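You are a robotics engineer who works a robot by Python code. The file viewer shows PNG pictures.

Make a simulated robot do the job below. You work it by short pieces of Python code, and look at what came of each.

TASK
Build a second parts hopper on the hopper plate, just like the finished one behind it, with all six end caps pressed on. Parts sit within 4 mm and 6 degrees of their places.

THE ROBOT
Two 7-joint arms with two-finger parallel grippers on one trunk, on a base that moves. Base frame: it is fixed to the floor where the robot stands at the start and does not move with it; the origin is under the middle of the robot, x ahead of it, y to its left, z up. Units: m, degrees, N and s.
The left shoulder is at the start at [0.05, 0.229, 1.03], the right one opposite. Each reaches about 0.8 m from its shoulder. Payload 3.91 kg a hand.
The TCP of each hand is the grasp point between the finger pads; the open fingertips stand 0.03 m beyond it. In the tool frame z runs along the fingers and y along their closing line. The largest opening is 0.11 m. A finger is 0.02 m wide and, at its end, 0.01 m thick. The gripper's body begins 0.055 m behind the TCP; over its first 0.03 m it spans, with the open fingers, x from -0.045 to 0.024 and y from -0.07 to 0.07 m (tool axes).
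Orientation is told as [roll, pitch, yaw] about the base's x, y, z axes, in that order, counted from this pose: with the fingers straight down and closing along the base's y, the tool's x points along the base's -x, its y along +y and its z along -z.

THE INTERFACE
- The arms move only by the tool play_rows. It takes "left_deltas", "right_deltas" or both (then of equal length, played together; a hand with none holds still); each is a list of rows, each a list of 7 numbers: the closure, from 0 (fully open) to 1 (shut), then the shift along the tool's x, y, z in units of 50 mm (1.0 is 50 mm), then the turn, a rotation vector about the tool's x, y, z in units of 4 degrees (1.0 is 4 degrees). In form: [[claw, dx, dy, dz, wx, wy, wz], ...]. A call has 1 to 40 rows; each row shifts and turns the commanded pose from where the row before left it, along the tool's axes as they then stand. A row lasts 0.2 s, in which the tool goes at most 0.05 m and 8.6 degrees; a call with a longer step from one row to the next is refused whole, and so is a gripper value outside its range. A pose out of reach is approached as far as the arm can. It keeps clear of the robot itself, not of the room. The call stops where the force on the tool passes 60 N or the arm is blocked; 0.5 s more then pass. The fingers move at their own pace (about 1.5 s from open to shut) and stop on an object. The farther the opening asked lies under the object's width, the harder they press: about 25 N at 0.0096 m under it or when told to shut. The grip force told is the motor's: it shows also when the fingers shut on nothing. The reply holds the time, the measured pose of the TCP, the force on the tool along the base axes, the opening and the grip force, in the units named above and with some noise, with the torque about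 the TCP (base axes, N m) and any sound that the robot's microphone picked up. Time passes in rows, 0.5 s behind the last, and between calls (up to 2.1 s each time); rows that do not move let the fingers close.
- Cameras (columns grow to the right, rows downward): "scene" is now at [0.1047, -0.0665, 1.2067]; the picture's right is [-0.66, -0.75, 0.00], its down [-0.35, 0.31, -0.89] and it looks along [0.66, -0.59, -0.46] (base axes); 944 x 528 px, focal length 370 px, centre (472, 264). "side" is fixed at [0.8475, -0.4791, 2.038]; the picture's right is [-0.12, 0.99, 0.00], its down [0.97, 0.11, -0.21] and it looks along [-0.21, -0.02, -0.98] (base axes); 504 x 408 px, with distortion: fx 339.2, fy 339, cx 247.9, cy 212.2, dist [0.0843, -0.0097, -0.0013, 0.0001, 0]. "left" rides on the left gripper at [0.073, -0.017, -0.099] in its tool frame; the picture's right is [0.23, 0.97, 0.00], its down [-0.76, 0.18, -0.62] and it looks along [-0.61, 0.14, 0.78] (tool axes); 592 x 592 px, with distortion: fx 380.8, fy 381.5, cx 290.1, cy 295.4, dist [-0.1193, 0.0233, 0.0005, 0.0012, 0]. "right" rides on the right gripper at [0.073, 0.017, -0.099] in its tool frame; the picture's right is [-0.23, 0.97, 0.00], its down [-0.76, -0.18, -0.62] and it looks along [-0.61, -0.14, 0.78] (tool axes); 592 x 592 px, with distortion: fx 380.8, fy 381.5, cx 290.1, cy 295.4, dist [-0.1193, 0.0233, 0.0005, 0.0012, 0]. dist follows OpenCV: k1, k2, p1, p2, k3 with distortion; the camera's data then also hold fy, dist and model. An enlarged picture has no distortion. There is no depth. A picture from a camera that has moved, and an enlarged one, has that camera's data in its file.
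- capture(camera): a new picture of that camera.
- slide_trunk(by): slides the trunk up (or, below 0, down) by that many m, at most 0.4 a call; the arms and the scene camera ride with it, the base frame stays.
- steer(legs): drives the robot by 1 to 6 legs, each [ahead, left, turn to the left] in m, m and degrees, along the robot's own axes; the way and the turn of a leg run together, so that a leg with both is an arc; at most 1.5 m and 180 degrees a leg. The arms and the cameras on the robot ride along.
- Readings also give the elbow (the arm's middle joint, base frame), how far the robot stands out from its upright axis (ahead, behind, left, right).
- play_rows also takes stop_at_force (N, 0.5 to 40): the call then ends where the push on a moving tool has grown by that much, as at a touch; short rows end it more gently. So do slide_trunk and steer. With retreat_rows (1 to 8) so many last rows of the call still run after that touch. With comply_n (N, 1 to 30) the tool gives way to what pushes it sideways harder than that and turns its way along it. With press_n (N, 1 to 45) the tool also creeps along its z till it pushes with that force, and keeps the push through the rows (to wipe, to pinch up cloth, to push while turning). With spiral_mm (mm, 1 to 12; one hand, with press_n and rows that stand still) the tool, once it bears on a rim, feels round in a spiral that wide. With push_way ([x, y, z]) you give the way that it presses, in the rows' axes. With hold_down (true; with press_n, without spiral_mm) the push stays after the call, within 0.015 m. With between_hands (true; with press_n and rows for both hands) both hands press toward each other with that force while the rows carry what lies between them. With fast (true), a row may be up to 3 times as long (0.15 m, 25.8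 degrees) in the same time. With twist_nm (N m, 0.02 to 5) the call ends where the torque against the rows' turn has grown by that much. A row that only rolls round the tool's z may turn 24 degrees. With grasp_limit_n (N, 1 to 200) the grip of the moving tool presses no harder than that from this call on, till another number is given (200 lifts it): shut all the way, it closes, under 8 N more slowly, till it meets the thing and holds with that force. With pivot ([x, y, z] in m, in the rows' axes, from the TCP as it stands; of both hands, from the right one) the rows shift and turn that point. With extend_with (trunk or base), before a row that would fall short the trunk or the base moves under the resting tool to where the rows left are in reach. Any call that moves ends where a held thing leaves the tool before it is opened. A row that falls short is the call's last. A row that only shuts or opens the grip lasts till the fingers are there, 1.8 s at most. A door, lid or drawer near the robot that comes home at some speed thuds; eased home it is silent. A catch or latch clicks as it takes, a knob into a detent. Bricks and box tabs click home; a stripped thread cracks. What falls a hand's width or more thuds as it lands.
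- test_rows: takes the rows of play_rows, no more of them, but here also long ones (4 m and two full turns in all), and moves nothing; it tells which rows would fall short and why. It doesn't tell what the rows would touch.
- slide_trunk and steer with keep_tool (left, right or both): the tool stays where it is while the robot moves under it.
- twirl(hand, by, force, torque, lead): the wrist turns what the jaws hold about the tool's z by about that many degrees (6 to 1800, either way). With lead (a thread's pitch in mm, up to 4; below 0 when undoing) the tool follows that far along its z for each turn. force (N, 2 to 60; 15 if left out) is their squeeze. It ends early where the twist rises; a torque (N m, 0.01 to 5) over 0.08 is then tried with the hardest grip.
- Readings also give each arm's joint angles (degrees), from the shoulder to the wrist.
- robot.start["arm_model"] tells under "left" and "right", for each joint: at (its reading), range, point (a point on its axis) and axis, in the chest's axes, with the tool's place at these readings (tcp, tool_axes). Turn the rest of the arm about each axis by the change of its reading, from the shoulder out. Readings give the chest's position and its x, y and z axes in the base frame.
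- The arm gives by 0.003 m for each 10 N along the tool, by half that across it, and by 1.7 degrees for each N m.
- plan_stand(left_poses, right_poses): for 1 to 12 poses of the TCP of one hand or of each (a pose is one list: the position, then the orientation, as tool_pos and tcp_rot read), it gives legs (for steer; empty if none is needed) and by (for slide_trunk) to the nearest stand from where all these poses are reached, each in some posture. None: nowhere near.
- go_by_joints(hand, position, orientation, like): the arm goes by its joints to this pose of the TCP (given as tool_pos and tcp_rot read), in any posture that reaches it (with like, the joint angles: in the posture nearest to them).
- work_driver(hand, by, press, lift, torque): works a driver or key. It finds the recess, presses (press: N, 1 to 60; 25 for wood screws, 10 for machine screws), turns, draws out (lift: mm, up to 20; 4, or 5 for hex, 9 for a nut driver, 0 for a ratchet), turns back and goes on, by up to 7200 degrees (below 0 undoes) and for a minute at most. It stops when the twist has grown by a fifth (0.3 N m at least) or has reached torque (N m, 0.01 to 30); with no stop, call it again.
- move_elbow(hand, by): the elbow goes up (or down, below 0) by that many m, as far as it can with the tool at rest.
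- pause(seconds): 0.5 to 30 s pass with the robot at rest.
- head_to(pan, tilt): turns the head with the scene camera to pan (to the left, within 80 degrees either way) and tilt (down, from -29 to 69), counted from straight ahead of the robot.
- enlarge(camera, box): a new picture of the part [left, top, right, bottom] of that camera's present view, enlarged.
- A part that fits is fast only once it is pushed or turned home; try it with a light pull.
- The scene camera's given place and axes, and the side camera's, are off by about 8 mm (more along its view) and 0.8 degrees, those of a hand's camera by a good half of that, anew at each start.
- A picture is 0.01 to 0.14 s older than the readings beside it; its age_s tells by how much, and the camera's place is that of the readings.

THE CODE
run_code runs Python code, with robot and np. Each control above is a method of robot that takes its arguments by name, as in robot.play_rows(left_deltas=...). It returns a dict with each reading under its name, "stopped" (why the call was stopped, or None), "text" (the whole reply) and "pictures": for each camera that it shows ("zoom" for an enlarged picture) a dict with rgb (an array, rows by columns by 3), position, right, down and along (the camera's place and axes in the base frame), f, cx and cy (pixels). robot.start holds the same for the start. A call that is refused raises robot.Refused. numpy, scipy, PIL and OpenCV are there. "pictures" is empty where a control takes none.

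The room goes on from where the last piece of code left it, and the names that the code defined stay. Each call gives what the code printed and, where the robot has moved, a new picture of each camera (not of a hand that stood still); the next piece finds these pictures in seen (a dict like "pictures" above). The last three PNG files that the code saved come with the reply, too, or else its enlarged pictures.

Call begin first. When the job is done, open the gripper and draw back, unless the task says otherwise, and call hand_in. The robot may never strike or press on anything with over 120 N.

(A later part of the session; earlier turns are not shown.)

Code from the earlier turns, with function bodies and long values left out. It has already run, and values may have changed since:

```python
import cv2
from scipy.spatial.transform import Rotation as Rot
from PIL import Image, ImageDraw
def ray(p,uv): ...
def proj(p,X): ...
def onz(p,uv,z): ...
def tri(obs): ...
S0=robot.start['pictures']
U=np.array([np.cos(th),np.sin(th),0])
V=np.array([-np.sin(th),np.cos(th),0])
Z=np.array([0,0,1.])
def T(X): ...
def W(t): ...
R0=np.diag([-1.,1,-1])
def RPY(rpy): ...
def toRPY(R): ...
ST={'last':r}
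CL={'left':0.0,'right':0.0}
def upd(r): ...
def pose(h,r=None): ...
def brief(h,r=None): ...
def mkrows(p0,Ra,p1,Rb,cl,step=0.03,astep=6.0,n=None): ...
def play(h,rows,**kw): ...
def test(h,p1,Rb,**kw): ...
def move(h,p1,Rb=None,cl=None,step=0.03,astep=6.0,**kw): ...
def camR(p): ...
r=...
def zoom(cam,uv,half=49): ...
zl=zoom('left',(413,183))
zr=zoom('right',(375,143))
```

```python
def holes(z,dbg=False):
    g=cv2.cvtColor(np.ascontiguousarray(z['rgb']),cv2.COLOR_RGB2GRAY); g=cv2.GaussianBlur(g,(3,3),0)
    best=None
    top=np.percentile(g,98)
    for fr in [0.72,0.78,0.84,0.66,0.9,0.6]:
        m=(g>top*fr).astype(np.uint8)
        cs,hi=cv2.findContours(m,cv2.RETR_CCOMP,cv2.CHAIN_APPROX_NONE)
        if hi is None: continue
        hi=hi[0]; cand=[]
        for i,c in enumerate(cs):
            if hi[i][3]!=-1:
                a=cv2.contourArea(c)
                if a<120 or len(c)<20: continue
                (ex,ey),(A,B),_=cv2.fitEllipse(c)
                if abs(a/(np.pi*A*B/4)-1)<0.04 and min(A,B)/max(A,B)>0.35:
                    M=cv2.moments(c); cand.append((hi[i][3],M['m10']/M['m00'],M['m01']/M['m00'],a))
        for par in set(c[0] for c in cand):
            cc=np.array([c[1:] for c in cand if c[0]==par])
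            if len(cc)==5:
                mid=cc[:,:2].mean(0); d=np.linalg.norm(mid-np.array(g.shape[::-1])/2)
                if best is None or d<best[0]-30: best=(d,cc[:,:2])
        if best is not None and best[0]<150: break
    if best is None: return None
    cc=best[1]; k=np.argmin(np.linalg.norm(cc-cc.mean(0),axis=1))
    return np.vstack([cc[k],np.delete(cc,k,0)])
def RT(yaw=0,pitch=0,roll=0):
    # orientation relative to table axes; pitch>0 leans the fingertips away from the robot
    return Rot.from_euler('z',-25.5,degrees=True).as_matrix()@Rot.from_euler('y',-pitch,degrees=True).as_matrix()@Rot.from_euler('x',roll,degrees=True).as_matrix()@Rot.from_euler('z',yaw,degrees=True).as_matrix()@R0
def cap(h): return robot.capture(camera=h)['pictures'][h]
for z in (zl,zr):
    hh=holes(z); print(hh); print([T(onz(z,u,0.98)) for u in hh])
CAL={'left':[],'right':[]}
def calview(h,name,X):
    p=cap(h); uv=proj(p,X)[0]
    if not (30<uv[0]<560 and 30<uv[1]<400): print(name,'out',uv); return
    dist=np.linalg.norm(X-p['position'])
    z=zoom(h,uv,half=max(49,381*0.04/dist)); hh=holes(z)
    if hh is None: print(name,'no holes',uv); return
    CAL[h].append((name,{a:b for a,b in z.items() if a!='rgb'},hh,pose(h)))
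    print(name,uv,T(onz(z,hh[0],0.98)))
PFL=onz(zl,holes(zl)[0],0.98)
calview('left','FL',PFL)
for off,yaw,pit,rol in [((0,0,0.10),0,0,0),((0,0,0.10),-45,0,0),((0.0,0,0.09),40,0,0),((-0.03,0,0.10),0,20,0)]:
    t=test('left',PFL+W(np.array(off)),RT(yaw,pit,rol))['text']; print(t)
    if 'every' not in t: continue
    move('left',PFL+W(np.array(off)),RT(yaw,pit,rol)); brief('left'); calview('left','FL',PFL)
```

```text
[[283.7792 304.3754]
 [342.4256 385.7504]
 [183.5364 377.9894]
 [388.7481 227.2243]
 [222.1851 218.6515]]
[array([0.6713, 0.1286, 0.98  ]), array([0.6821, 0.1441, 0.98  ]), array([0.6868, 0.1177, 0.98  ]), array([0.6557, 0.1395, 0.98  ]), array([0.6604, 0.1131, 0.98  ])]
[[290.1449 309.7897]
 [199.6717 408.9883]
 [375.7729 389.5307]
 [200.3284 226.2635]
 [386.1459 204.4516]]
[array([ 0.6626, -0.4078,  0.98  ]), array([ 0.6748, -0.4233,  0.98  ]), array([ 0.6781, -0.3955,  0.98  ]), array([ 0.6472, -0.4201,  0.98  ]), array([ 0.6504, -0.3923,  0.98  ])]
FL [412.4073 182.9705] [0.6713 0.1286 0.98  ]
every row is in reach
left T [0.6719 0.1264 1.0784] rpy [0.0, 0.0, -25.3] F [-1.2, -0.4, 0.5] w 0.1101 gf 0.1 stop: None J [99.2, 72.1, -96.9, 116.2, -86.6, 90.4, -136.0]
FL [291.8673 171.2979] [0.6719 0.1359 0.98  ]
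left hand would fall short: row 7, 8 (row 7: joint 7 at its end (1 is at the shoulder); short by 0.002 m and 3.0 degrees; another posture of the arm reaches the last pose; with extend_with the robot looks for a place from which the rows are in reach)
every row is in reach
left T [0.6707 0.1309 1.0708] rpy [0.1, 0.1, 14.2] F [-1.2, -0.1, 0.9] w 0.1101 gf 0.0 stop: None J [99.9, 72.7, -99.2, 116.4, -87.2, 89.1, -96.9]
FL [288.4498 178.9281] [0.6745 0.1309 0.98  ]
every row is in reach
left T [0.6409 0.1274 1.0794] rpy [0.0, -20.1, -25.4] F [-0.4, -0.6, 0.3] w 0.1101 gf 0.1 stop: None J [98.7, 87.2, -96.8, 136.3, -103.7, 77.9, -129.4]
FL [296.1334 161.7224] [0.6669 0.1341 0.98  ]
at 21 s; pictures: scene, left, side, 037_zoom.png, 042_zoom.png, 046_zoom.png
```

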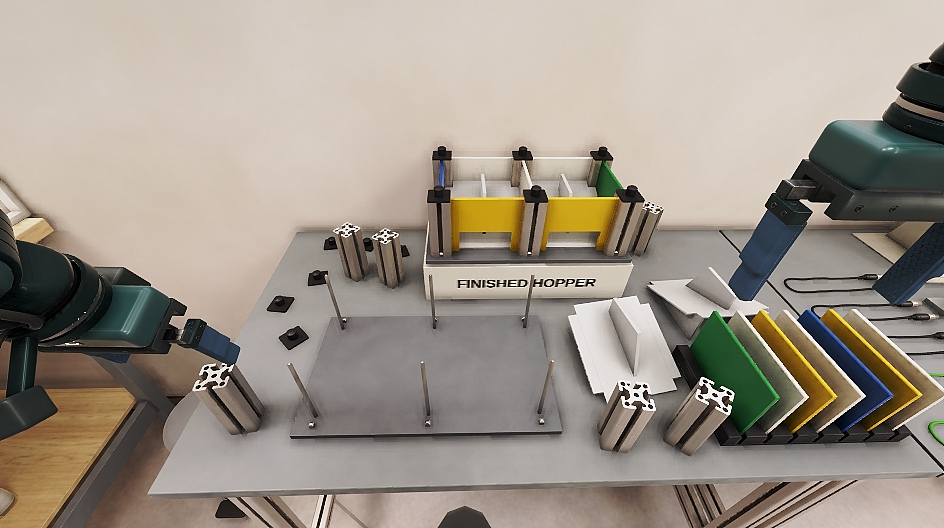

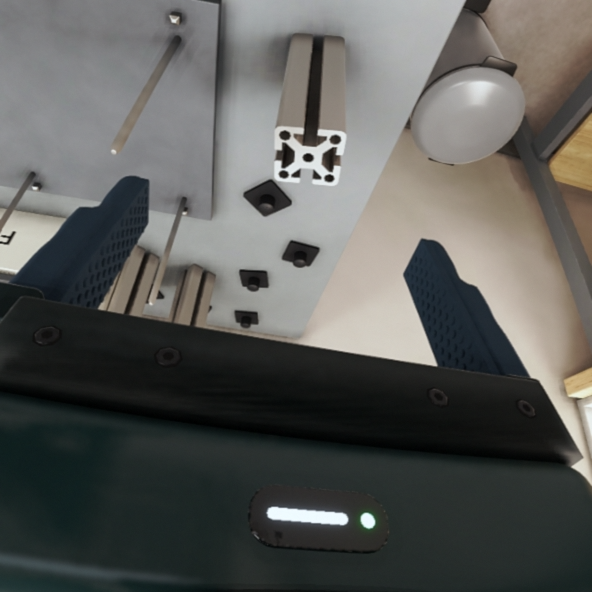

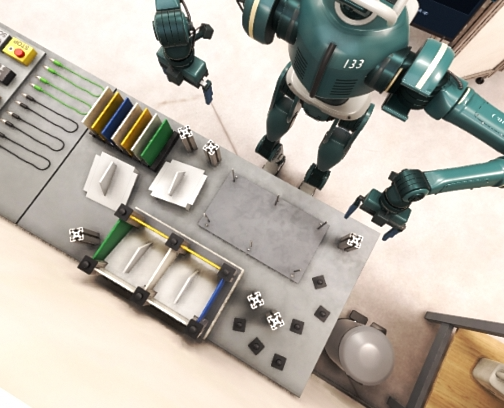

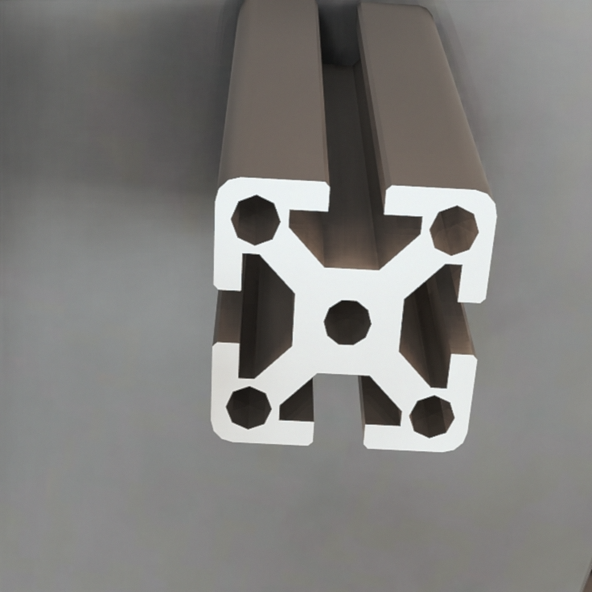

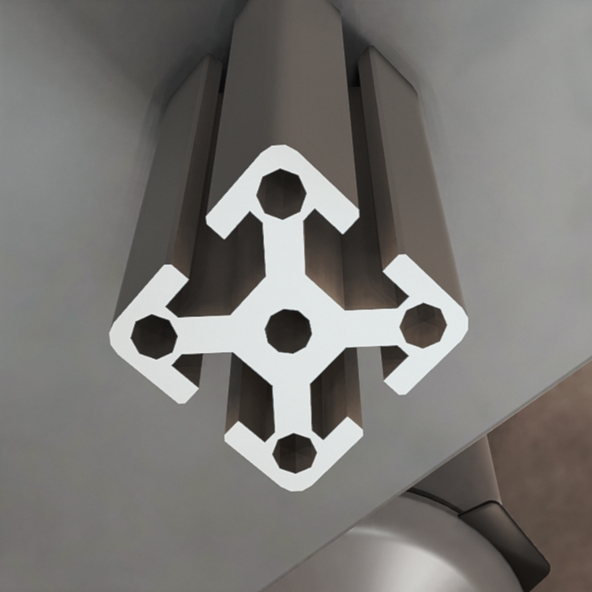

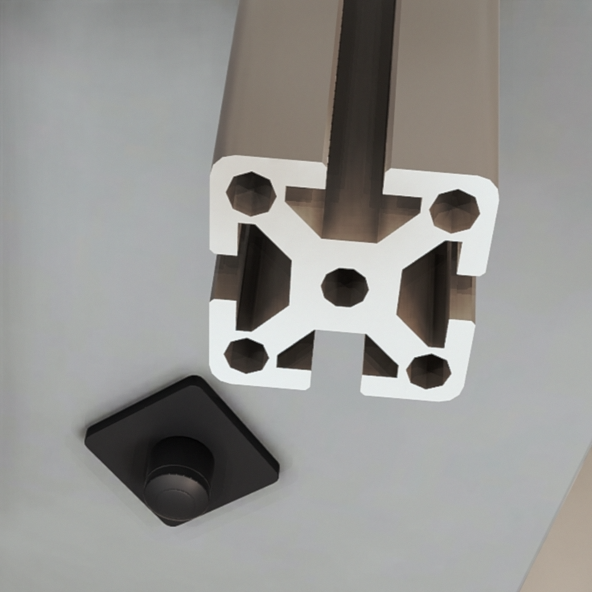

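```python
def tryview(h,name,X,off,yaw,pit,rol):
    t=test(h,X+W(np.array(off)),RT(yaw,pit,rol))['text']
    if 'every' not in t: print(t); return
    move(h,X+W(np.array(off)),RT(yaw,pit,rol)); brief(h); calview(h,name,X)
for off,yaw,pit,rol in [((0.03,0,0.10),0,-20,0),((0,0.03,0.10),20,0,-20),((0,-0.03,0.11),20,0,20),((0,0,0.08),90,0,0),((0.02,0.0,0.16),130,0,0),((0,0,0.07),150,0,0),((0,-0.05,0.2),90,0,0),((0.05,0.06,0.12),30,0,0),((0,0,0.06),0,0,0)]:
    tryview('left','FL',PFL,off,yaw,pit,rol)
from scipy.optimize import least_squares
def corr(p,m):
    q=dict(p); Rc=camR(p); 
    # orthonormalise
    u_,s_,vt=np.linalg.svd(Rc); Rc=u_@vt
    q['position']=np.array(p['position'])+Rc@m[:3]; Rn=Rc@Rot.from_rotvec(m[3:6]).as_matrix()
    q['right'],q['down'],q['along']=Rn[:,0],Rn[:,1],Rn[:,2]; return q
def postpts(x,s):
    a=x[3]+np.radians([45,135,225,315])
    return np.vstack([x[:3],x[:3]+s*np.sqrt(2)*np.stack([np.cos(a),np.sin(a),0*a],1)])
def fitcal(h,init):
    names=list(init); obs=CAL[h]
    def res(x):
        out=[]
        for n,p,hh,_ in obs:
            q=corr(p,x[:6]); k=names.index(n); P=postpts(x[7+4*k:11+4*k],x[6]); uv=proj(q,P)
            c=uv[1:]-uv[0]; d=hh[1:]-hh[0]
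            idx=[np.argmin(np.linalg.norm(d-ci,axis=1)) for ci in c]
            e=uv-np.vstack([hh[0],hh[1:][idx]])
            out.append((e*np.linalg.norm(P[0]-q['position'])/q['f']*1000).ravel())
        return np.concatenate(out)
    x0=np.concatenate([np.zeros(6),[0.0135]]+[init[n] for n in names])
    s=least_squares(res,x0,x_scale=0.001)
    print('mount mm',s.x[:3]*1000,'deg',np.degrees(s.x[3:6]),'s',s.x[6])
    for k,n in enumerate(names): print(n,T(s.x[7+4*k:10+4*k]),np.degrees(s.x[10+4*k])+25.5)
    print(np.round(s.fun.reshape(-1,5,2).mean(1),2).T); print('rms',s.fun.std())
    return s.x
xl=fitcal('left',{'FL':np.r_[PFL,np.radians(-15)]})
```

```text
left T [0.7035 0.1298 1.0806] rpy [-0.2, 20.2, -25.4] F [0.1, -0.1, -0.9] w 0.1101 gf 0.1 stop: None J [99.2, 57.7, -101.1, 92.9, -73.5, 102.9, -144.4]
FL [286.0056 180.0312] [0.6736 0.1357 0.98  ]
left T [0.6709 0.1581 1.0791] rpy [-18.9, 6.5, -6.6] F [0.3, -0.4, -0.4] w 0.1101 gf 0.0 stop: None J [97.0, 82.2, -96.2, 108.5, -71.0, 81.4, -135.1]
FL [301.2272 180.0234] [0.6731 0.135  0.98  ]
left T [0.6699 0.0981 1.088 ] rpy [19.0, -7.1, -6.7] F [0.2, 0.1, -0.8] w 0.1101 gf 0.1 stop: None J [102.9, 58.2, -101.8, 120.3, -94.8, 103.5, -99.7]
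FL [273.4995 160.5679] [0.6704 0.1298 0.98  ]
left T [0.6721 0.1293 1.061 ] rpy [0.1, 0.2, 64.4] F [0.4, -0.6, 0.3] w 0.1101 gf 0.1 stop: None J [97.9, 72.5, -98.6, 116.4, -88.1, 87.9, -46.5]
FL [291.1902 188.1669] [0.6809 0.1309 0.98  ]
left T [0.6913 0.1295 1.1416] rpy [0.0, 0.1, 104.6] F [0.3, -0.3, -0.1] w 0.1101 gf 0.1 stop: None J [104.8, 68.6, -93.2, 110.1, -81.2, 98.1, -7.8]
FL [306.5473 162.3422] [0.6836 0.1356 0.98  ]
left T [0.6703 0.1285 1.049 ] rpy [-0.1, -0.2, 124.5] F [-0.3, 0.1, -0.3] w 0.1101 gf 0.0 stop: None J [97.0, 72.3, -100.8, 116.9, -90.0, 85.5, 14.2]
FL [286.6449 196.2265] [0.6852 0.1364 0.98  ]
left T [0.67   0.0784 1.18  ] rpy [0.2, -0.2, 64.1] F [-0.5, 0.0, 0.4] w 0.1101 gf 0.1 stop: None J [108.5, 63.2, -89.7, 114.7, -75.1, 101.9, -37.3]
FL [275.7314 188.3958] [0.6814 0.1284 0.98  ]
left T [0.7219 0.1875 1.1022] rpy [-0.3, 0.2, 4.9] F [-0.3, 1.3, 1.3] w 0.1101 gf 0.1 stop: None J [96.1, 70.6, -90.8, 99.8, -86.8, 94.3, -120.4]
FL out [273.1928   7.5686]
left T [0.6728 0.1293 1.0382] rpy [0.3, -0.4, -25.6] F [-0.6, -0.7, -0.6] w 0.1101 gf 0.1 stop: None J [90.3, 72.3, -95.7, 116.3, -92.7, 85.1, -135.9]
FL [295.7474 204.0432] [0.6705 0.1323 0.98  ]
mount mm [ 2.1716  2.7744 -9.1191] deg [-0.9884  0.2864 -1.1587] s 0.014273382838279685
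FL [0.6777 0.1388 0.9709] 11.425971214595018
[[-0.06 -1.23  0.36  0.18 -1.05  0.16 -0.43  0.29 -0.36 -0.48  0.88  1.78]
 [ 0.45 -1.17  0.08  0.36 -0.01 -0.05  0.8   0.1  -1.21  0.49  0.1   0.05]]
rms 0.6948879281713173
at 39 s; pictures: scene, left, side, 071_zoom.png, 075_zoom.png, 082_zoom.png
```

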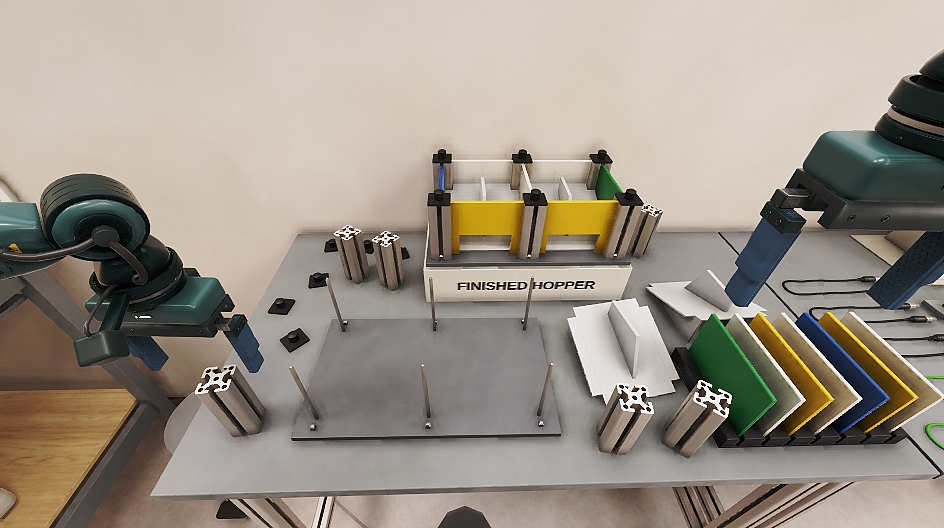

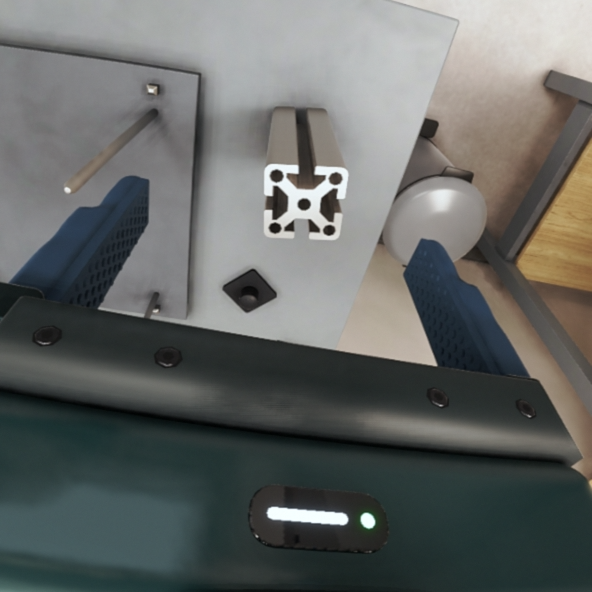

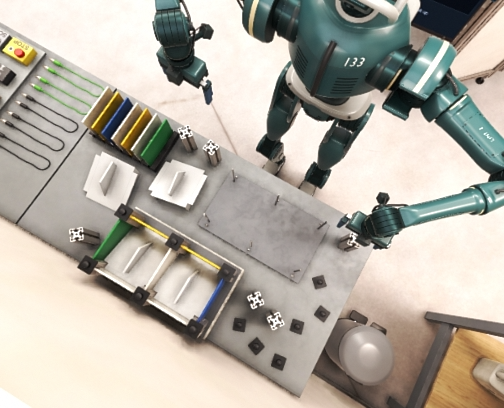

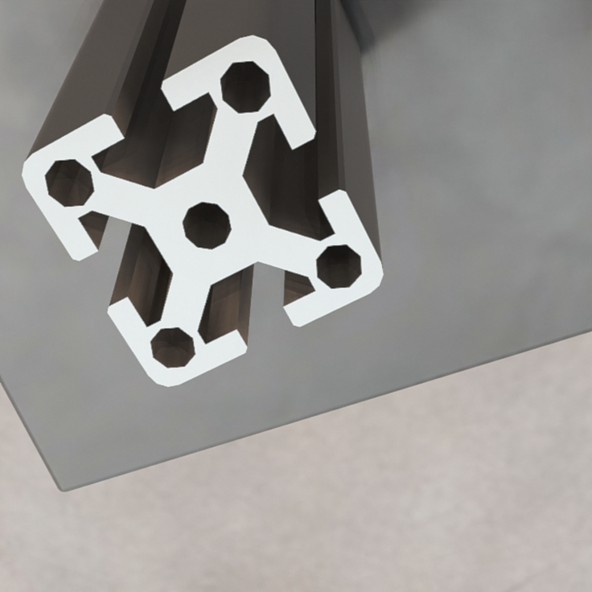

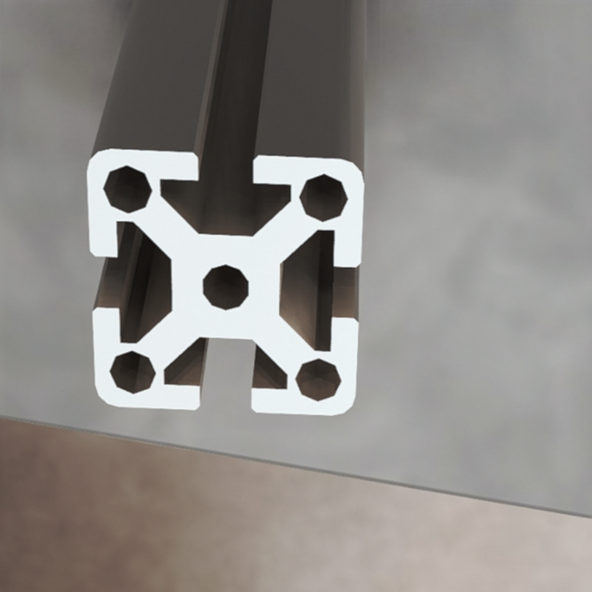

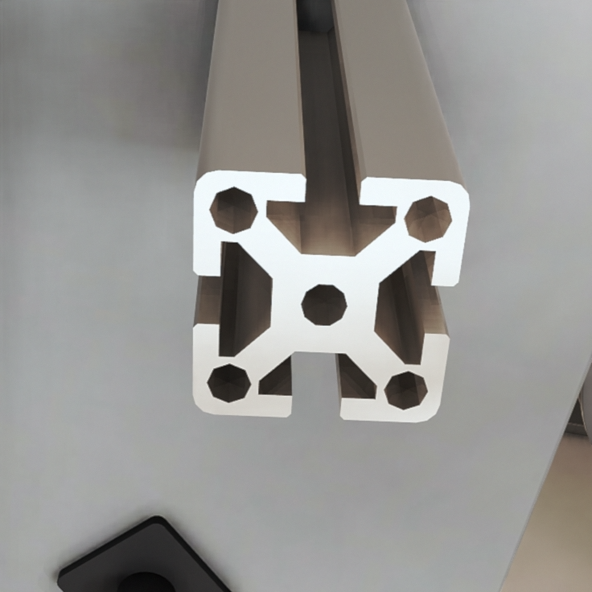

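```python
for n,p,hh,(tp,R) in CAL['left']:
    print(R.T@(p['position']-tp)*1000,(R.T@camR(p))[:,2],(R.T@camR(p))[:,0],p['age_s'])
def fitcal2(h,init,sp=0.0006,sr=0.1,sfix=None):
    names=list(init); obs=CAL[h]; n0=7+4*len(names)
    def res(x):
        out=[]
        for j,(n,p,hh,_) in enumerate(obs):
            nz=x[n0+6*j:n0+6*j+6]
            q=corr(p,x[:6]+nz); k=names.index(n); P=postpts(x[7+4*k:11+4*k],x[6]); uv=proj(q,P)
            c=uv[1:]-uv[0]; d=hh[1:]-hh[0]
            idx=[np.argmin(np.linalg.norm(d-ci,axis=1)) for ci in c]
            e=uv-np.vstack([hh[0],hh[1:][idx]])
            out+= [e.ravel()/0.4, nz[:3]/sp, nz[3:]/np.radians(sr)]
        out+=[x[:3]/0.006,x[3:6]/np.radians(0.8)]
        if sfix: out+=[[(x[6]-sfix)/1e-6]]
        return np.concatenate(out)
    x0=np.concatenate([np.zeros(6),[0.0142]]+[init[n] for n in names]+[np.zeros(6*len(obs))])
    s=least_squares(res,x0,x_scale=0.001)
    sd=np.sqrt(np.diag(np.linalg.inv(s.jac.T@s.jac)))
    print('mount mm',s.x[:3]*1000,'+-',sd[:3]*1000,'deg',np.degrees(s.x[3:6]),'+-',np.degrees(sd[3:6]),'s',s.x[6],sd[6])
    for k,n in enumerate(names): print(n,T(s.x[7+4*k:10+4*k]),sd[7+4*k:10+4*k],np.degrees(s.x[10+4*k])+25.5)
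    f=s.fun[:16*len(obs)].reshape(-1,16)
    print('pix',f[:,:10].std()*0.4,'pos',f[:,10:13].std(0)*sp,'rot',f[:,13:].std(0)*sr)
    return s.x
xl=fitcal2('left',{'FL':np.r_[PFL,np.radians(-15)]})
```

```text
[ 73.2023 -17.1263 -98.6   ] [-0.6077  0.1378  0.7821] [0.2228 0.9749 0.0013] 0.037
[  71.7311  -15.3248 -100.1   ] [-0.6063  0.1407  0.7827] [ 0.2248  0.9744 -0.001 ] 0.045
[  74.2025  -18.4337 -100.603 ] [-0.6076  0.1416  0.7816] [0.2274 0.9738 0.0004] 0.015
[ 72.5982 -17.6905 -99.2968] [-0.606   0.1409  0.7829] [0.2274 0.9738 0.0006] 0.019
[ 74.8262 -17.5087 -99.3144] [-0.6068  0.1438  0.7817] [ 0.2271  0.9739 -0.0028] 0.023
[ 75.286  -18.4246 -99.8376] [-0.6094  0.1409  0.7803] [0.2264 0.974  0.0009] 0.043
[  75.2726  -16.2184 -100.4441] [-0.6083  0.1434  0.7806] [ 0.2272  0.9739 -0.002 ] 0.03
[ 73.9431 -16.7904 -99.772 ] [-0.6068  0.1411  0.7822] [0.2288 0.9734 0.0019] 0.037
[ 73.071  -16.0427 -99.1726] [-0.608   0.1429  0.7809] [ 0.2273  0.9738 -0.0011] 0.024
[  74.0725  -16.1271 -100.8312] [-0.605   0.1421  0.7835] [ 0.226   0.9741 -0.0023] 0.043
[ 74.6475 -18.0598 -99.1248] [-0.6053  0.1411  0.7833] [0.2291 0.9734 0.0017] 0.015
[ 72.5095 -19.8033 -99.8137] [-0.6049  0.1395  0.784 ] [0.2263 0.9741 0.0013] 0.041
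mount mm [ 1.1547  4.2946 -7.2094] +- [0.5926 0.8137 1.0865] deg [-0.5326  0.2087 -0.2694] +- [0.1001 0.1894 0.2286] s 0.014160202349953783 5.239140852526072e-05
FL [0.678  0.1385 0.9711] [0.0003 0.0003 0.001 ] 10.589941218579607
pix 0.07473410326416959 pos [0.0006 0.0004 0.0004] rot [0.0453 0.0556 0.0376]
at 39 s; pictures: none, as the robot has not moved
```

```python
def ortho(M):
    u_,s_,vt=np.linalg.svd(M); return u_@vt
NOM={}
for h,sg in [('left',1),('right',-1)]:
    rt=np.array([0.2273*sg,0.9738,0]); al=np.array([-0.607,0.1417*sg,0.7819]); dn=np.cross(al,rt)
    NOM[h]=(np.array([0.0733,-0.0171*sg,-0.0993]),ortho(np.stack([rt,dn,al],1)))
def fuse(h,p,tp,R):
    c,Rc=NOM[h]; R2=ortho(camR(p))@Rc.T; Rm=ortho(R+R2); t2=p['position']-Rm@c; tm=(tp+t2)/2
    q=dict(p); q['position']=tm+Rm@c; Rn=Rm@Rc
    q['right'],q['down'],q['along']=Rn[:,0],Rn[:,1],Rn[:,2]; q['tool']=(tm,Rm); return q
def fitcal2(h,init,sp=0.00056,sr=0.07,sfix=None,spx=0.15):
    names=list(init); obs=[(n,fuse(h,p,*tp),hh) for n,p,hh,tp in CAL[h]]; n0=7+4*len(names)
    def res(x):
        out=[]
        for j,(n,p,hh) in enumerate(obs):
            nz=x[n0+6*j:n0+6*j+6]
            q=corr(p,x[:6]+nz); k=names.index(n); P=postpts(x[7+4*k:11+4*k],x[6]); uv=proj(q,P)
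            c=uv[1:]-uv[0]; d=hh[1:]-hh[0]
            idx=[np.argmin(np.linalg.norm(d-ci,axis=1)) for ci in c]
            e=uv-np.vstack([hh[0],hh[1:][idx]])
            out+= [e.ravel()/spx, nz[:3]/sp, nz[3:]/np.radians(sr)]
        out+=[x[:3]/0.006,x[3:6]/np.radians(0.8)]
        if sfix: out+=[[(x[6]-sfix)/1e-6]]
        return np.concatenate(out)
    x0=np.concatenate([np.zeros(6),[0.0142]]+[init[n] for n in names]+[np.zeros(6*len(obs))])
    s=least_squares(res,x0,x_scale=0.001)
    sd=np.sqrt(np.diag(np.linalg.inv(s.jac.T@s.jac)))
    print('mount mm',s.x[:3]*1000,'+-',sd[:3]*1000,'deg',np.degrees(s.x[3:6]),'+-',np.degrees(sd[3:6]),'s',s.x[6],sd[6])
    for k,n in enumerate(names): print(n,T(s.x[7+4*k:10+4*k]),sd[7+4*k:10+4*k],np.degrees(s.x[10+4*k])+25.5)
    f=s.fun[:16*len(obs)].reshape(-1,16)
    print('pix',f[:,:10].std()*spx,'pos',f[:,10:13].std(0)*sp,'rot',f[:,13:].std(0)*sr)
    return s.x
xl=fitcal2('left',{'FL':np.r_[PFL,np.radians(-15)]})
PR1=onz(zr,holes(zr)[0],0.971)
move('left',W([0.66,0.14,1.12]),RT(0))
calview('right','R1',PR1)
for off,yaw,pit,rol in [((0,0,0.11),0,0,0),((-0.03,0,0.11),0,20,0),((0.03,0,0.11),0,-20,0),((0,0.03,0.12),-20,0,-20),((0,-0.03,0.12),-20,0,20),((0,0,0.10),-45,0,0),((0,0,0.09),-90,0,0),((0.02,0.0,0.16),-130,0,0),((0,0,0.08),-150,0,0),((0,0.05,0.2),-90,0,0),((0.0,-0.06,0.14),-30,0,0),((0,0.06,0.14),-10,0,0),((0,0,0.08),0,0,0)]:
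    tryview('right','R1',PR1,off,yaw,pit,rol)
xr=fitcal2('right',{'R1':np.r_[PR1,np.radians(-30)]})
```

```text
mount mm [ 1.3463  3.7976 -6.9449] +- [0.3839 0.6211 0.8834] deg [-0.4976  0.1632 -0.1736] +- [0.0449 0.1187 0.133 ] s 0.014207871147816064 3.890189152566712e-05
FL [0.678  0.1391 0.9695] [0.0002 0.0002 0.0009] 10.499903948327738
pix 0.03496940499141431 pos [0.0003 0.0003 0.0004] rot [0.0169 0.0252 0.0299]
R1 [375.3168 143.8136] [ 0.6627 -0.4077  0.98  ]
right T [ 0.6639 -0.4029  1.0809] rpy [0.0, 0.2, -25.4] F [0.6, 0.3, 0.4] w 0.1101 gf 0.0 stop: None J [-44.5, 139.1, 38.8, 121.1, -67.6, 60.4, -121.1]
R1 [283.8299 174.3521] [ 0.6623 -0.4074  0.98  ]
right T [ 0.6355 -0.4092  1.0805] rpy [0.1, -20.2, -25.4] F [-0.2, -0.4, 0.1] w 0.1101 gf 0.1 stop: None J [-37.5, 131.0, 34.4, 141.2, -100.2, 55.4, -94.8]
R1 [288.7303 149.3643] [ 0.6598 -0.4066  0.98  ]
right T [ 0.6954 -0.4069  1.081 ] rpy [0.2, 20.2, -25.6] F [0.3, 0.3, -0.1] w 0.1101 gf 0.0 stop: None J [-56.7, 145.0, 44.7, 97.9, -49.3, 78.9, -138.5]
R1 [292.7062 180.2546] [ 0.6669 -0.4079  0.98  ]
right T [ 0.6668 -0.3765  1.0897] rpy [-19.3, -7.0, -44.4] F [-0.9, 0.3, 0.9] w 0.1101 gf 0.1 stop: None J [-63.3, 146.7, 63.2, 116.3, -79.5, 90.5, -83.9]
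R1 [305.393  146.4361] [ 0.6644 -0.4028  0.98  ]
right T [ 0.6658 -0.4358  1.0924] rpy [19.5, 6.6, -44.4] F [-0.9, -0.3, 1.0] w 0.1101 gf 0.0 stop: None J [-49.9, 114.9, 46.1, 119.1, -63.6, 62.4, -118.8]
R1 [269.5968 173.7803] [ 0.6639 -0.4124  0.98  ]
right T [ 0.6679 -0.4081  1.0711] rpy [-0.4, -0.1, -70.7] F [-0.4, -0.6, -0.3] w 0.1101 gf 0.1 stop: None J [-48.4, 137.0, 41.3, 120.5, -71.2, 62.1, -74.8]
R1 [289.0332 173.5504] [ 0.6659 -0.4102  0.98  ]
right T [ 0.6644 -0.4045  1.0594] rpy [-0.3, 0.1, -115.1] F [0.1, 0.3, 0.2] w 0.1101 gf 0.1 stop: None J [-48.6, 138.3, 39.0, 121.1, -71.8, 58.9, -29.9]
R1 [293.9911 188.6144] [ 0.6662 -0.4127  0.98  ]
right T [ 0.6838 -0.407   1.1303] rpy [0.2, 0.4, -155.7] F [-0.5, 0.6, -0.3] w 0.1101 gf 0.1 stop: None J [-41.0, 138.0, 42.7, 115.6, -61.6, 68.0, 3.5]
R1 [273.3594 166.8663] [ 0.6655 -0.4161  0.98  ]
right T [ 0.6664 -0.4066  1.0506] rpy [0.0, -0.3, -175.3] F [-0.8, -1.2, 0.3] w 0.1101 gf 0.1 stop: None J [-49.3, 138.7, 38.2, 120.7, -72.5, 58.0, 30.4]
R1 [289.6688 188.1957] [ 0.6619 -0.4167  0.98  ]
right T [ 0.6644 -0.3566  1.1708] rpy [0.2, -0.1, -115.5] F [-1.1, -0.1, -1.0] w 0.1101 gf 0.0 stop: None J [-43.7, 140.8, 56.8, 115.8, -59.0, 76.0, -27.8]
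R1 [303.9788 185.3993] [ 0.6657 -0.4136  0.98  ]
right T [ 0.6676 -0.4675  1.1125] rpy [0.3, 0.0, -55.9] F [-0.1, -1.6, 0.3] w 0.1101 gf 0.1 stop: None J [-48.3, 120.3, 50.3, 119.2, -73.6, 78.5, -98.7]
R1 [362.7372  77.0992] [ 0.6665 -0.4101  0.98  ]
right T [ 0.6658 -0.3463  1.109 ] rpy [-0.1, 0.3, -35.3] F [-0.2, -0.4, -0.2] w 0.1101 gf 0.0 stop: None J [-54.7, 141.7, 58.5, 117.8, -68.4, 71.7, -101.8]
R1 [204.2412 190.3821] [ 0.6638 -0.405   0.98  ]
right T [ 0.6665 -0.4055  1.0498] rpy [0.1, -0.1, -25.6] F [0.6, 0.1, 0.0] w 0.1101 gf 0.0 stop: None J [-57.4, 132.7, 48.9, 120.8, -78.4, 65.9, -116.7]
R1 [286.2999 190.5437] [ 0.6631 -0.4069  0.98  ]
mount mm [-4.1683 -7.1623  1.6159] +- [0.3743 0.5916 0.8702] deg [-0.481  -0.1105 -0.328 ] +- [0.0396 0.1129 0.1269] s 0.01420980227772828 3.9605072784009056e-05
R1 [ 0.6614 -0.4124  0.9696] [0.0002 0.0002 0.0009] -6.405427662634253
pix 0.034793989756508034 pos [0.0003 0.0004 0.0005] rot [0.0278 0.0268 0.0301]
at 64 s; pictures: scene, right, left, side, 130_zoom.png, 134_zoom.png, 138_zoom.png
```

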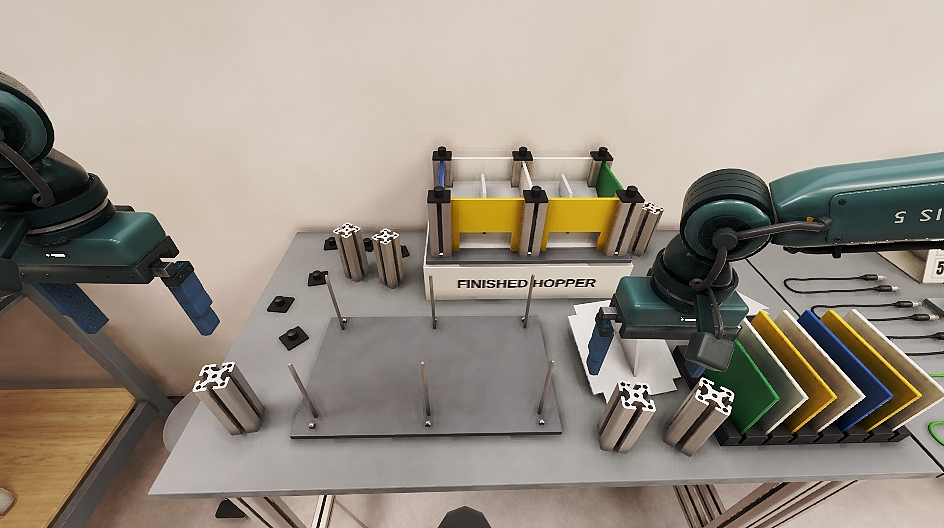

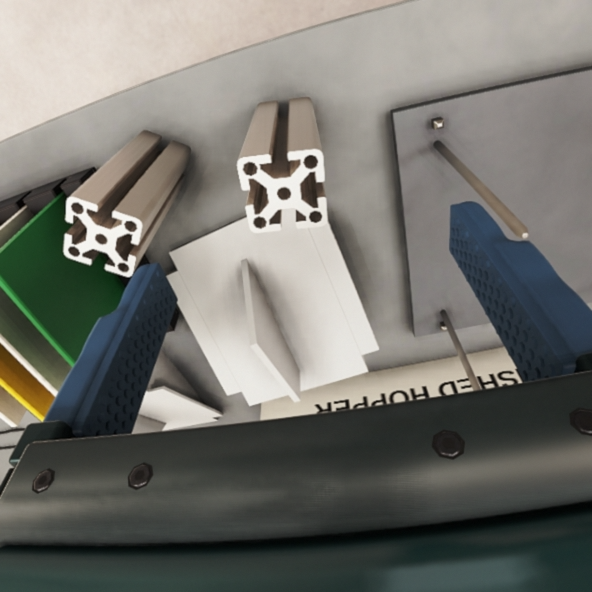

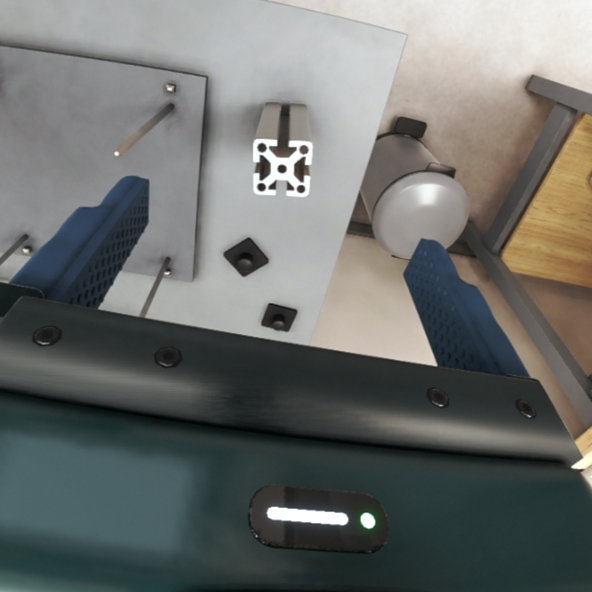

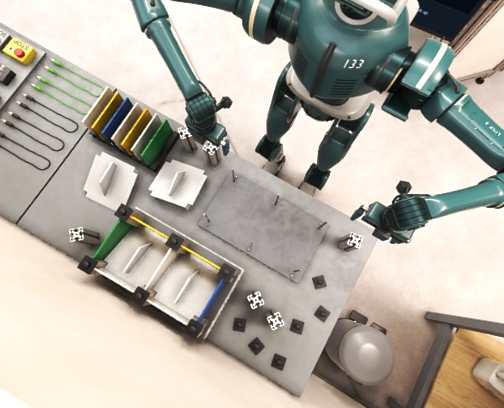

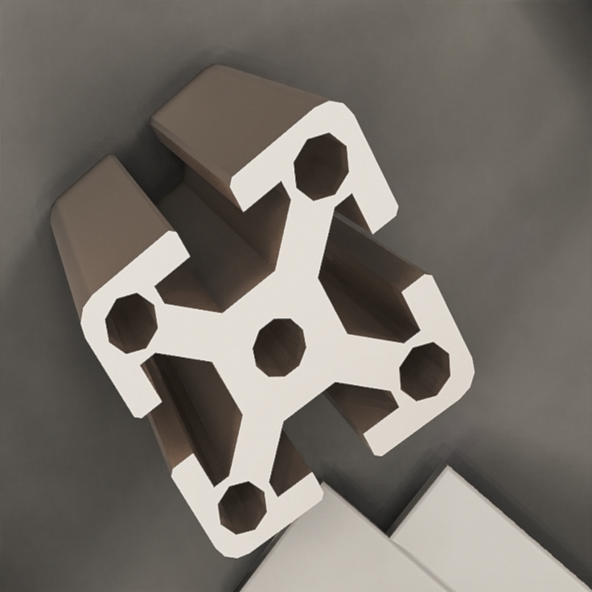

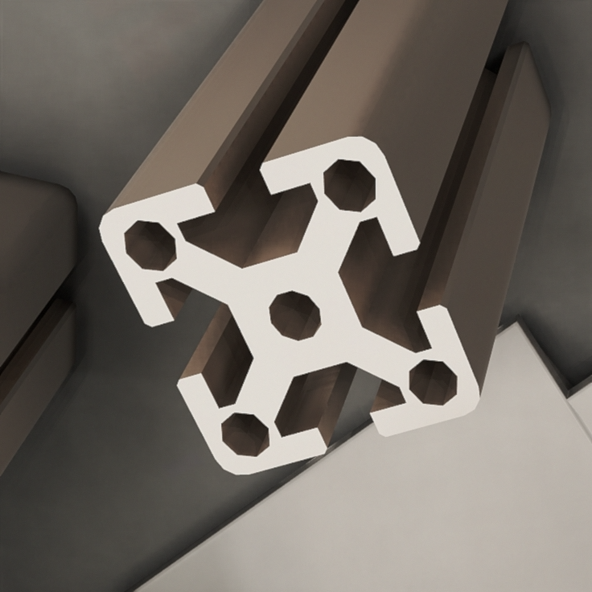

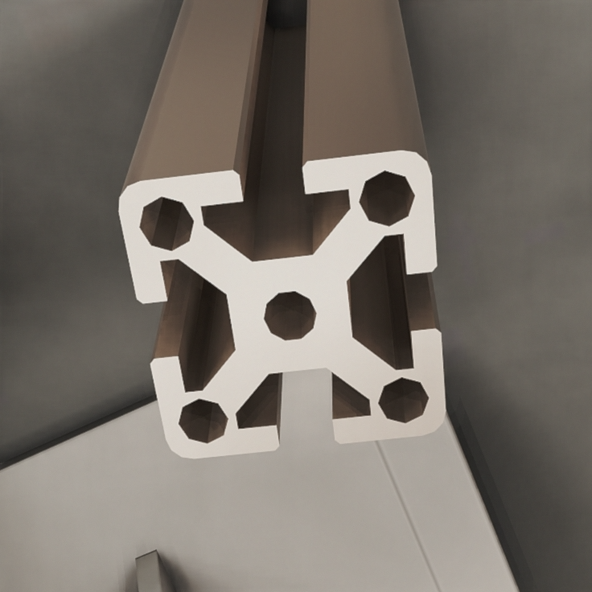

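```python
MNT={'left':xl[:6].copy(),'right':xr[:6].copy()}
SH=0.01421
def calib(h,p):
    q=corr(fuse(h,p,*pose(h)),MNT[h]); q['h']=h; return q
def shot(h): return calib(h,cap(h))
def zshot(h,X,size=0.04,p=None):
    p=p or shot(h); uv=proj(p,X)[0]; d=np.linalg.norm(np.array(X)-p['position'])
    return calib(h,zoom(h,uv,half=min(295,max(49,381*size/d))))
def fpose(h): return shot(h)['tool']
def rect(p,c,half=(0.05,0.05),px=700,grid=0.01,yaw=0):
    # top view on the horizontal plane through c (table coords): up = +u, left = +v
    s=2*max(half)/px; H=int(2*half[0]/s); Wd=int(2*half[1]/s)
    ii,jj=np.mgrid[0:H,0:Wd]; u=c[0]+half[0]-ii*s; v=c[1]+half[1]-jj*s
    X=u.reshape(-1,1)*U+v.reshape(-1,1)*V+c[2]*Z
    uv=proj(p,X).reshape(H,Wd,2).astype(np.float32)
    im=cv2.remap(np.ascontiguousarray(p['rgb']),uv[...,0],uv[...,1],cv2.INTER_CUBIC)
    if grid:
        ov=im.copy()
        for g in np.arange(np.ceil((c[0]-half[0])/grid),(c[0]+half[0])/grid)*grid:
            i=int(round((c[0]+half[0]-g)/s)); cv2.line(ov,(0,i),(Wd,i),(255,0,0),1); cv2.putText(im,'%.3f'%g,(2,i-2),0,0.35,(255,255,0),1);cv2.putText(ov,'%.3f'%g,(2,i-2),0,0.35,(255,255,0),1)
        for g in np.arange(np.ceil((c[1]-half[1])/grid),(c[1]+half[1])/grid)*grid:
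            j=int(round((c[1]+half[1]-g)/s)); cv2.line(ov,(j,0),(j,H),(255,0,0),1); cv2.putText(im,'%.3f'%g,(j+2,10),0,0.35,(255,255,0),1);cv2.putText(ov,'%.3f'%g,(j+2,10),0,0.35,(255,255,0),1)
        im=cv2.addWeighted(im,0.7,ov,0.3,0)
    return im
def save(im,n): Image.fromarray(im).save(n+'.png')
zq=zshot('right',W([0.6614,-0.4124,0.9696]))
save(rect(zq,[0.6614,-0.4124,0.9696],(0.03,0.03),grid=0.005),'a')
move('right',W([0.70,-0.30,1.10]),RT(0)); 
pr1=shot('right')
move('right',W([0.74,-0.20,1.12]),RT(0,10)); brief('right')
pr2=shot('right'); save(np.hstack([pr1['rgb'],pr2['rgb']]),'b')
```

```text
right T [ 0.6956 -0.3087  1.0992] rpy [-0.1, 0.1, -25.2] F [-0.1, 0.2, -0.4] w 0.1101 gf 0.1 stop: None J [-66.0, 146.9, 68.7, 109.5, -73.3, 76.7, -109.5]
at 66 s; pictures: scene, right, side, a.png, b.png
```

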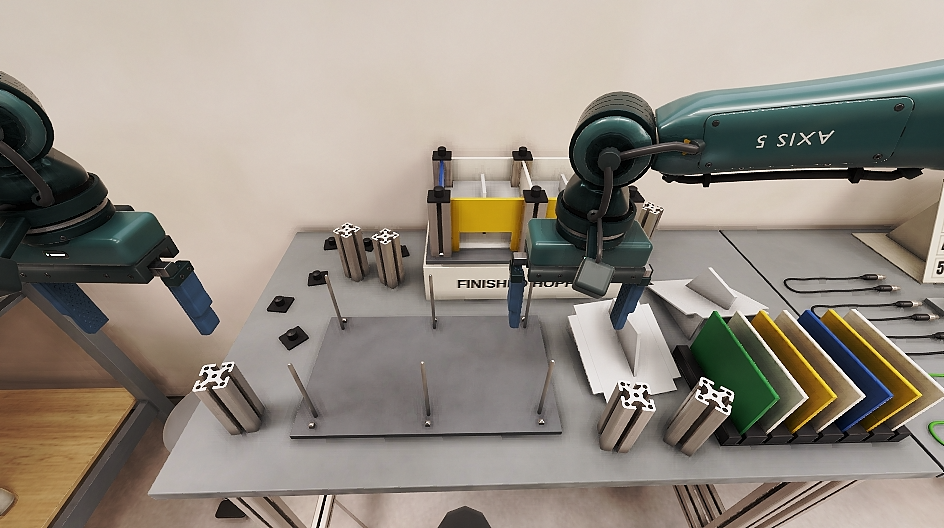

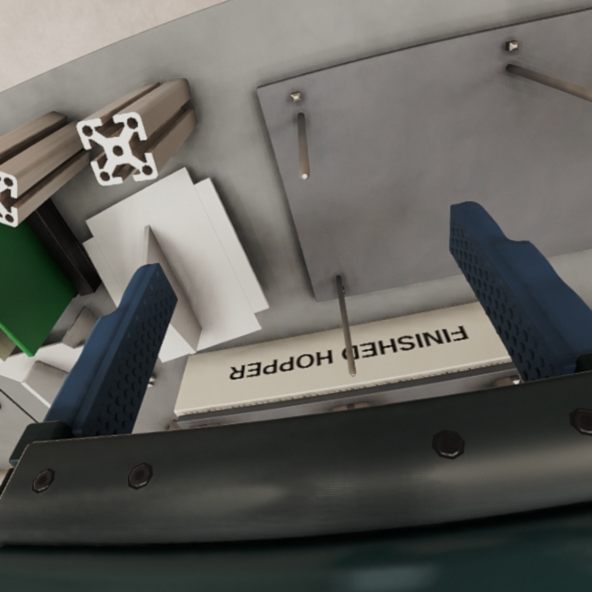

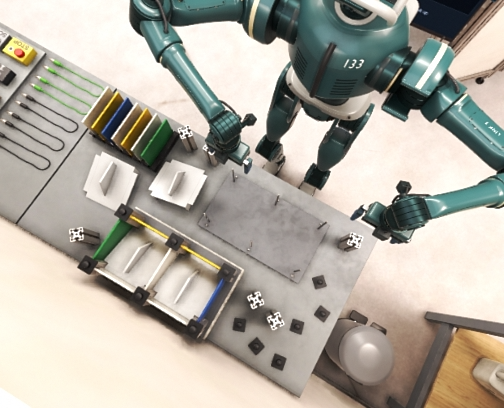

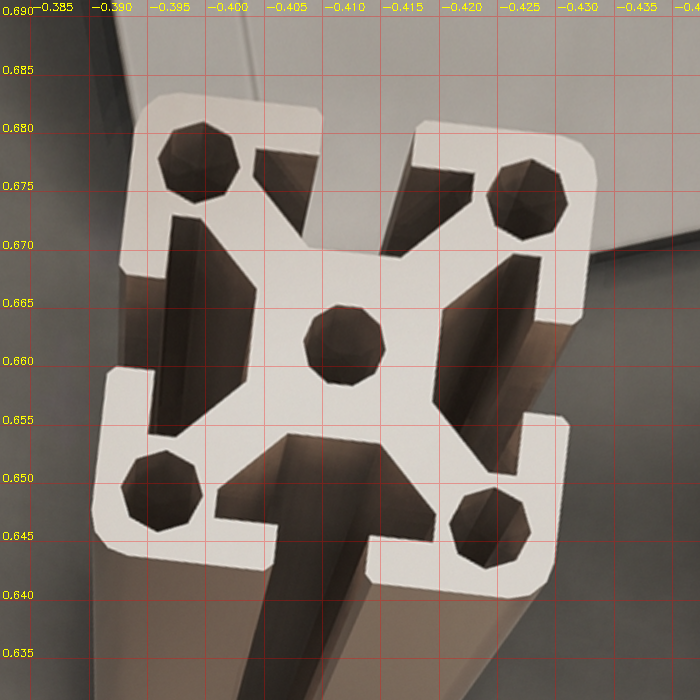

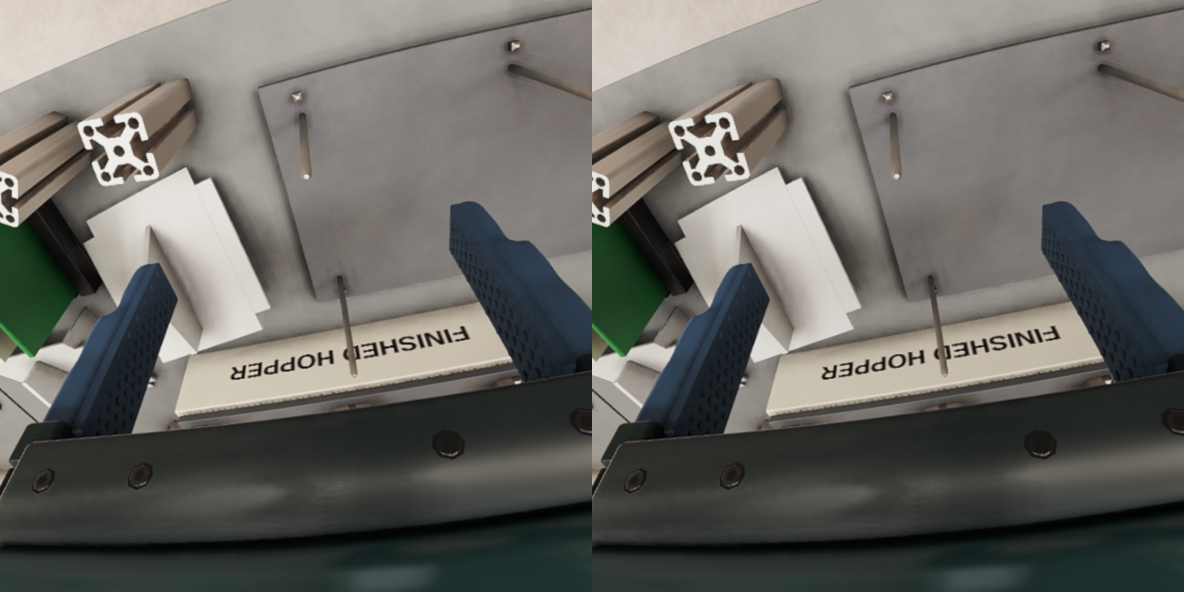

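```python
print(ST['last']['text'])
AM=robot.start['arm_model']
def chest():
    r=ST['last']; return np.array(r['chest position']),ortho(np.array(r['chest axes']).T)
def fk(h,q,full=False):
    m=AM[h]; Rr=np.eye(3); t=np.zeros(3); pts=[]
    for i in range(7):
        a=np.array(m['axis'][i]); a=a/np.linalg.norm(a); p=np.array(m['point'][i]); pts.append(Rr@p+t)
        Ri=Rot.from_rotvec(a*np.radians(q[i]-m['at'][i])).as_matrix()
        t=t+Rr@(p-Ri@p); Rr=Rr@Ri
    out=(Rr@np.array(m['tcp'])+t, Rr@ortho(np.array(m['tool_axes']).T))
    return out+(pts,) if full else out
def ik(h,p,R,q0,ch=None,w=0.0005):
    cp,cR=ch or chest(); pl=cR.T@(p-cp); Rl=cR.T@R; rg=np.array(AM[h]['range'])
    def f(q):
        a,b=fk(h,q); return np.r_[(a-pl)*1000,np.degrees(Rot.from_matrix(b.T@Rl).as_rotvec())*3,(q-q0)*w*20]
    s=least_squares(f,np.clip(q0,rg[:,0]+1.1,rg[:,1]-1.1),bounds=(rg[:,0]+1,rg[:,1]-1))
    return s.x,np.linalg.norm(s.fun[:6])
cp,cR=chest()
for h in ['left','right']:
    a,b=fk(h,ST['last'][h+'_joint angles']); print(cp+cR@a,pose(h)[0])
rng=np.random.default_rng(0)
for h,tp in [('right',[0.66,-0.45,1.15]),('left',[0.66,0.05,1.15])]:
  for i in range(10):
    rg=np.array(AM[h]['range']); q0=rng.uniform(rg[:,0],rg[:,1])
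    q,e=ik(h,W(tp),RT(0),q0)
    if e<1: print(h,np.round(q),np.round(fk(h,q,True)[2][3],3))
```

```text
t: 65.5
left_tool_pos: [0.6546, -0.1582, 1.121]
left_tcp_rot: [-0.2, 0.3, -25.6]
left_contact_force: [0.3, -0.2, -0.6]
left_wrist_torque: [-0.03, 0.0, -0.02]
left_gripper_width: 0.1101
left_finger_force: 0.2
left_joint angles: [98.5, 75.0, -87.6, 117.3, -82.8, 98.4, -137.2]
left_elbow: [0.5265, 0.1095, 1.2658]
right_tool_pos: [0.4949, -0.5781, 1.0992]
right_tcp_rot: [-0.1, 0.1, -25.2]
right_contact_force: [-0.1, 0.2, -0.4]
right_wrist_torque: [-0.05, 0.0, 0.02]
right_gripper_width: 0.1101
right_finger_force: 0.1
right_joint angles: [-66.0, 146.9, 68.7, 109.5, -73.3, 76.7, -109.5]
right_elbow: [0.2715, -0.7744, 1.3544]
right hand out of reach, approached as far as the arm can: row 1 (row 1: joint 1, 2 at its end (1 is at the shoulder); short by 0.024 m and 2.0 degrees)
right joints allow a turn about the tool's z of: [280.0, -60.0]
trunk travel left (down, up): [-0.47, 0.033]
robot x, y, heading: [0.1658, -0.3012, -25.5]
stands out: [0.46, 0.295, 0.586, 0.449]
chest position: [0.1693, -0.2987, 1.25]
chest axes: [[0.9029, -0.4298, 0.0001], [0.4298, 0.9029, 0.0], [0.0, 0.0001, 1.0]]
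head pan, tilt: [0.0, 40.1]
[ 0.6552 -0.1585  1.1218] [ 0.6546 -0.1582  1.121 ]
[ 0.4951 -0.5786  1.0993] [ 0.4949 -0.5781  1.0992]
right [  76.   58.  -54.  120.  -85.  114. -119.] [ 0.227 -0.482 -0.034]
right [  81.   59.  -61.  120.  -83.  111. -120.] [ 0.222 -0.487 -0.018]
right [ -21.  146.   18.  120.  -46.   58. -144.] [ 0.159 -0.397  0.237]
right [  76.   58.  -54.  120.   95. -114.   61.] [ 0.227 -0.482 -0.034]
left [-23. 142.  24. 120. 130. -61.  41.] [0.166 0.413 0.222]
left [ 108.   61.  -93.  120.  -76.   97. -121.] [0.209 0.491 0.05 ]
left [  76.   56.  -55.  120.   95. -114.   62.] [ 0.232  0.478 -0.033]
left [  76.   56.  -55.  120.   95. -114.   62.] [ 0.232  0.478 -0.033]
left [  76.   56.  -55.  120.   95. -114.   62.] [ 0.232  0.478 -0.033]
at 66 s; pictures: none, as the robot has not moved
```

```python
def move(h,p1,Rb=None,cl=None,step=0.03,astep=6.0,**kw):
    p0,Ra=pose(h)
    if Rb is None: Rb=Ra
    if cl is None: cl=CL[h]
    rows=mkrows(p0,Ra,np.array(p1,float),Rb,cl,step,astep)
    r=play(h,rows,**kw); warn(r); return r
def warn(r):
    skip=('t:','left_','right_','trunk travel','robot x','stands out','chest','head pan')
    for l in r['text'].split('\n'):
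        if not l.startswith(skip) and 'joints allow' not in l: print('  >>',l)
move('right',W([0.62,-0.52,1.19]),RT(0)); brief('right')
q,e=ik('right',W([0.62,-0.52,1.19]),RT(0),np.array([105,65,-90,120,-80,100,-122.])); print(q,e)
try:
    r=upd(robot.go_by_joints(hand='right',position=list(W([0.62,-0.52,1.19])),orientation=list(toRPY(RT(0))),like=[float(x) for x in q])); warn(r); brief('right')
except robot.Refused as e: print(e)
```

```text
right T [ 0.6205 -0.5206  1.1881] rpy [0.2, -0.2, -25.8] F [-0.3, 0.4, 0.0] w 0.1101 gf 0.1 stop: None J [-33.8, 106.2, 53.6, 122.2, -68.6, 97.8, -134.7]
[ 110.0707   76.2294  -85.496   122.259   -72.5779  107.4371 -131.0355] 0.0005972230893250388
right T [ 0.6197 -0.5194  1.1909] rpy [0.1, 0.0, -25.6] F [0.3, -0.5, 0.4] w 0.1101 gf 0.1 stop: None J [70.2, 72.7, -44.4, 123.6, -79.6, 115.2, -129.0]
at 73 s; pictures: scene, right, side
```

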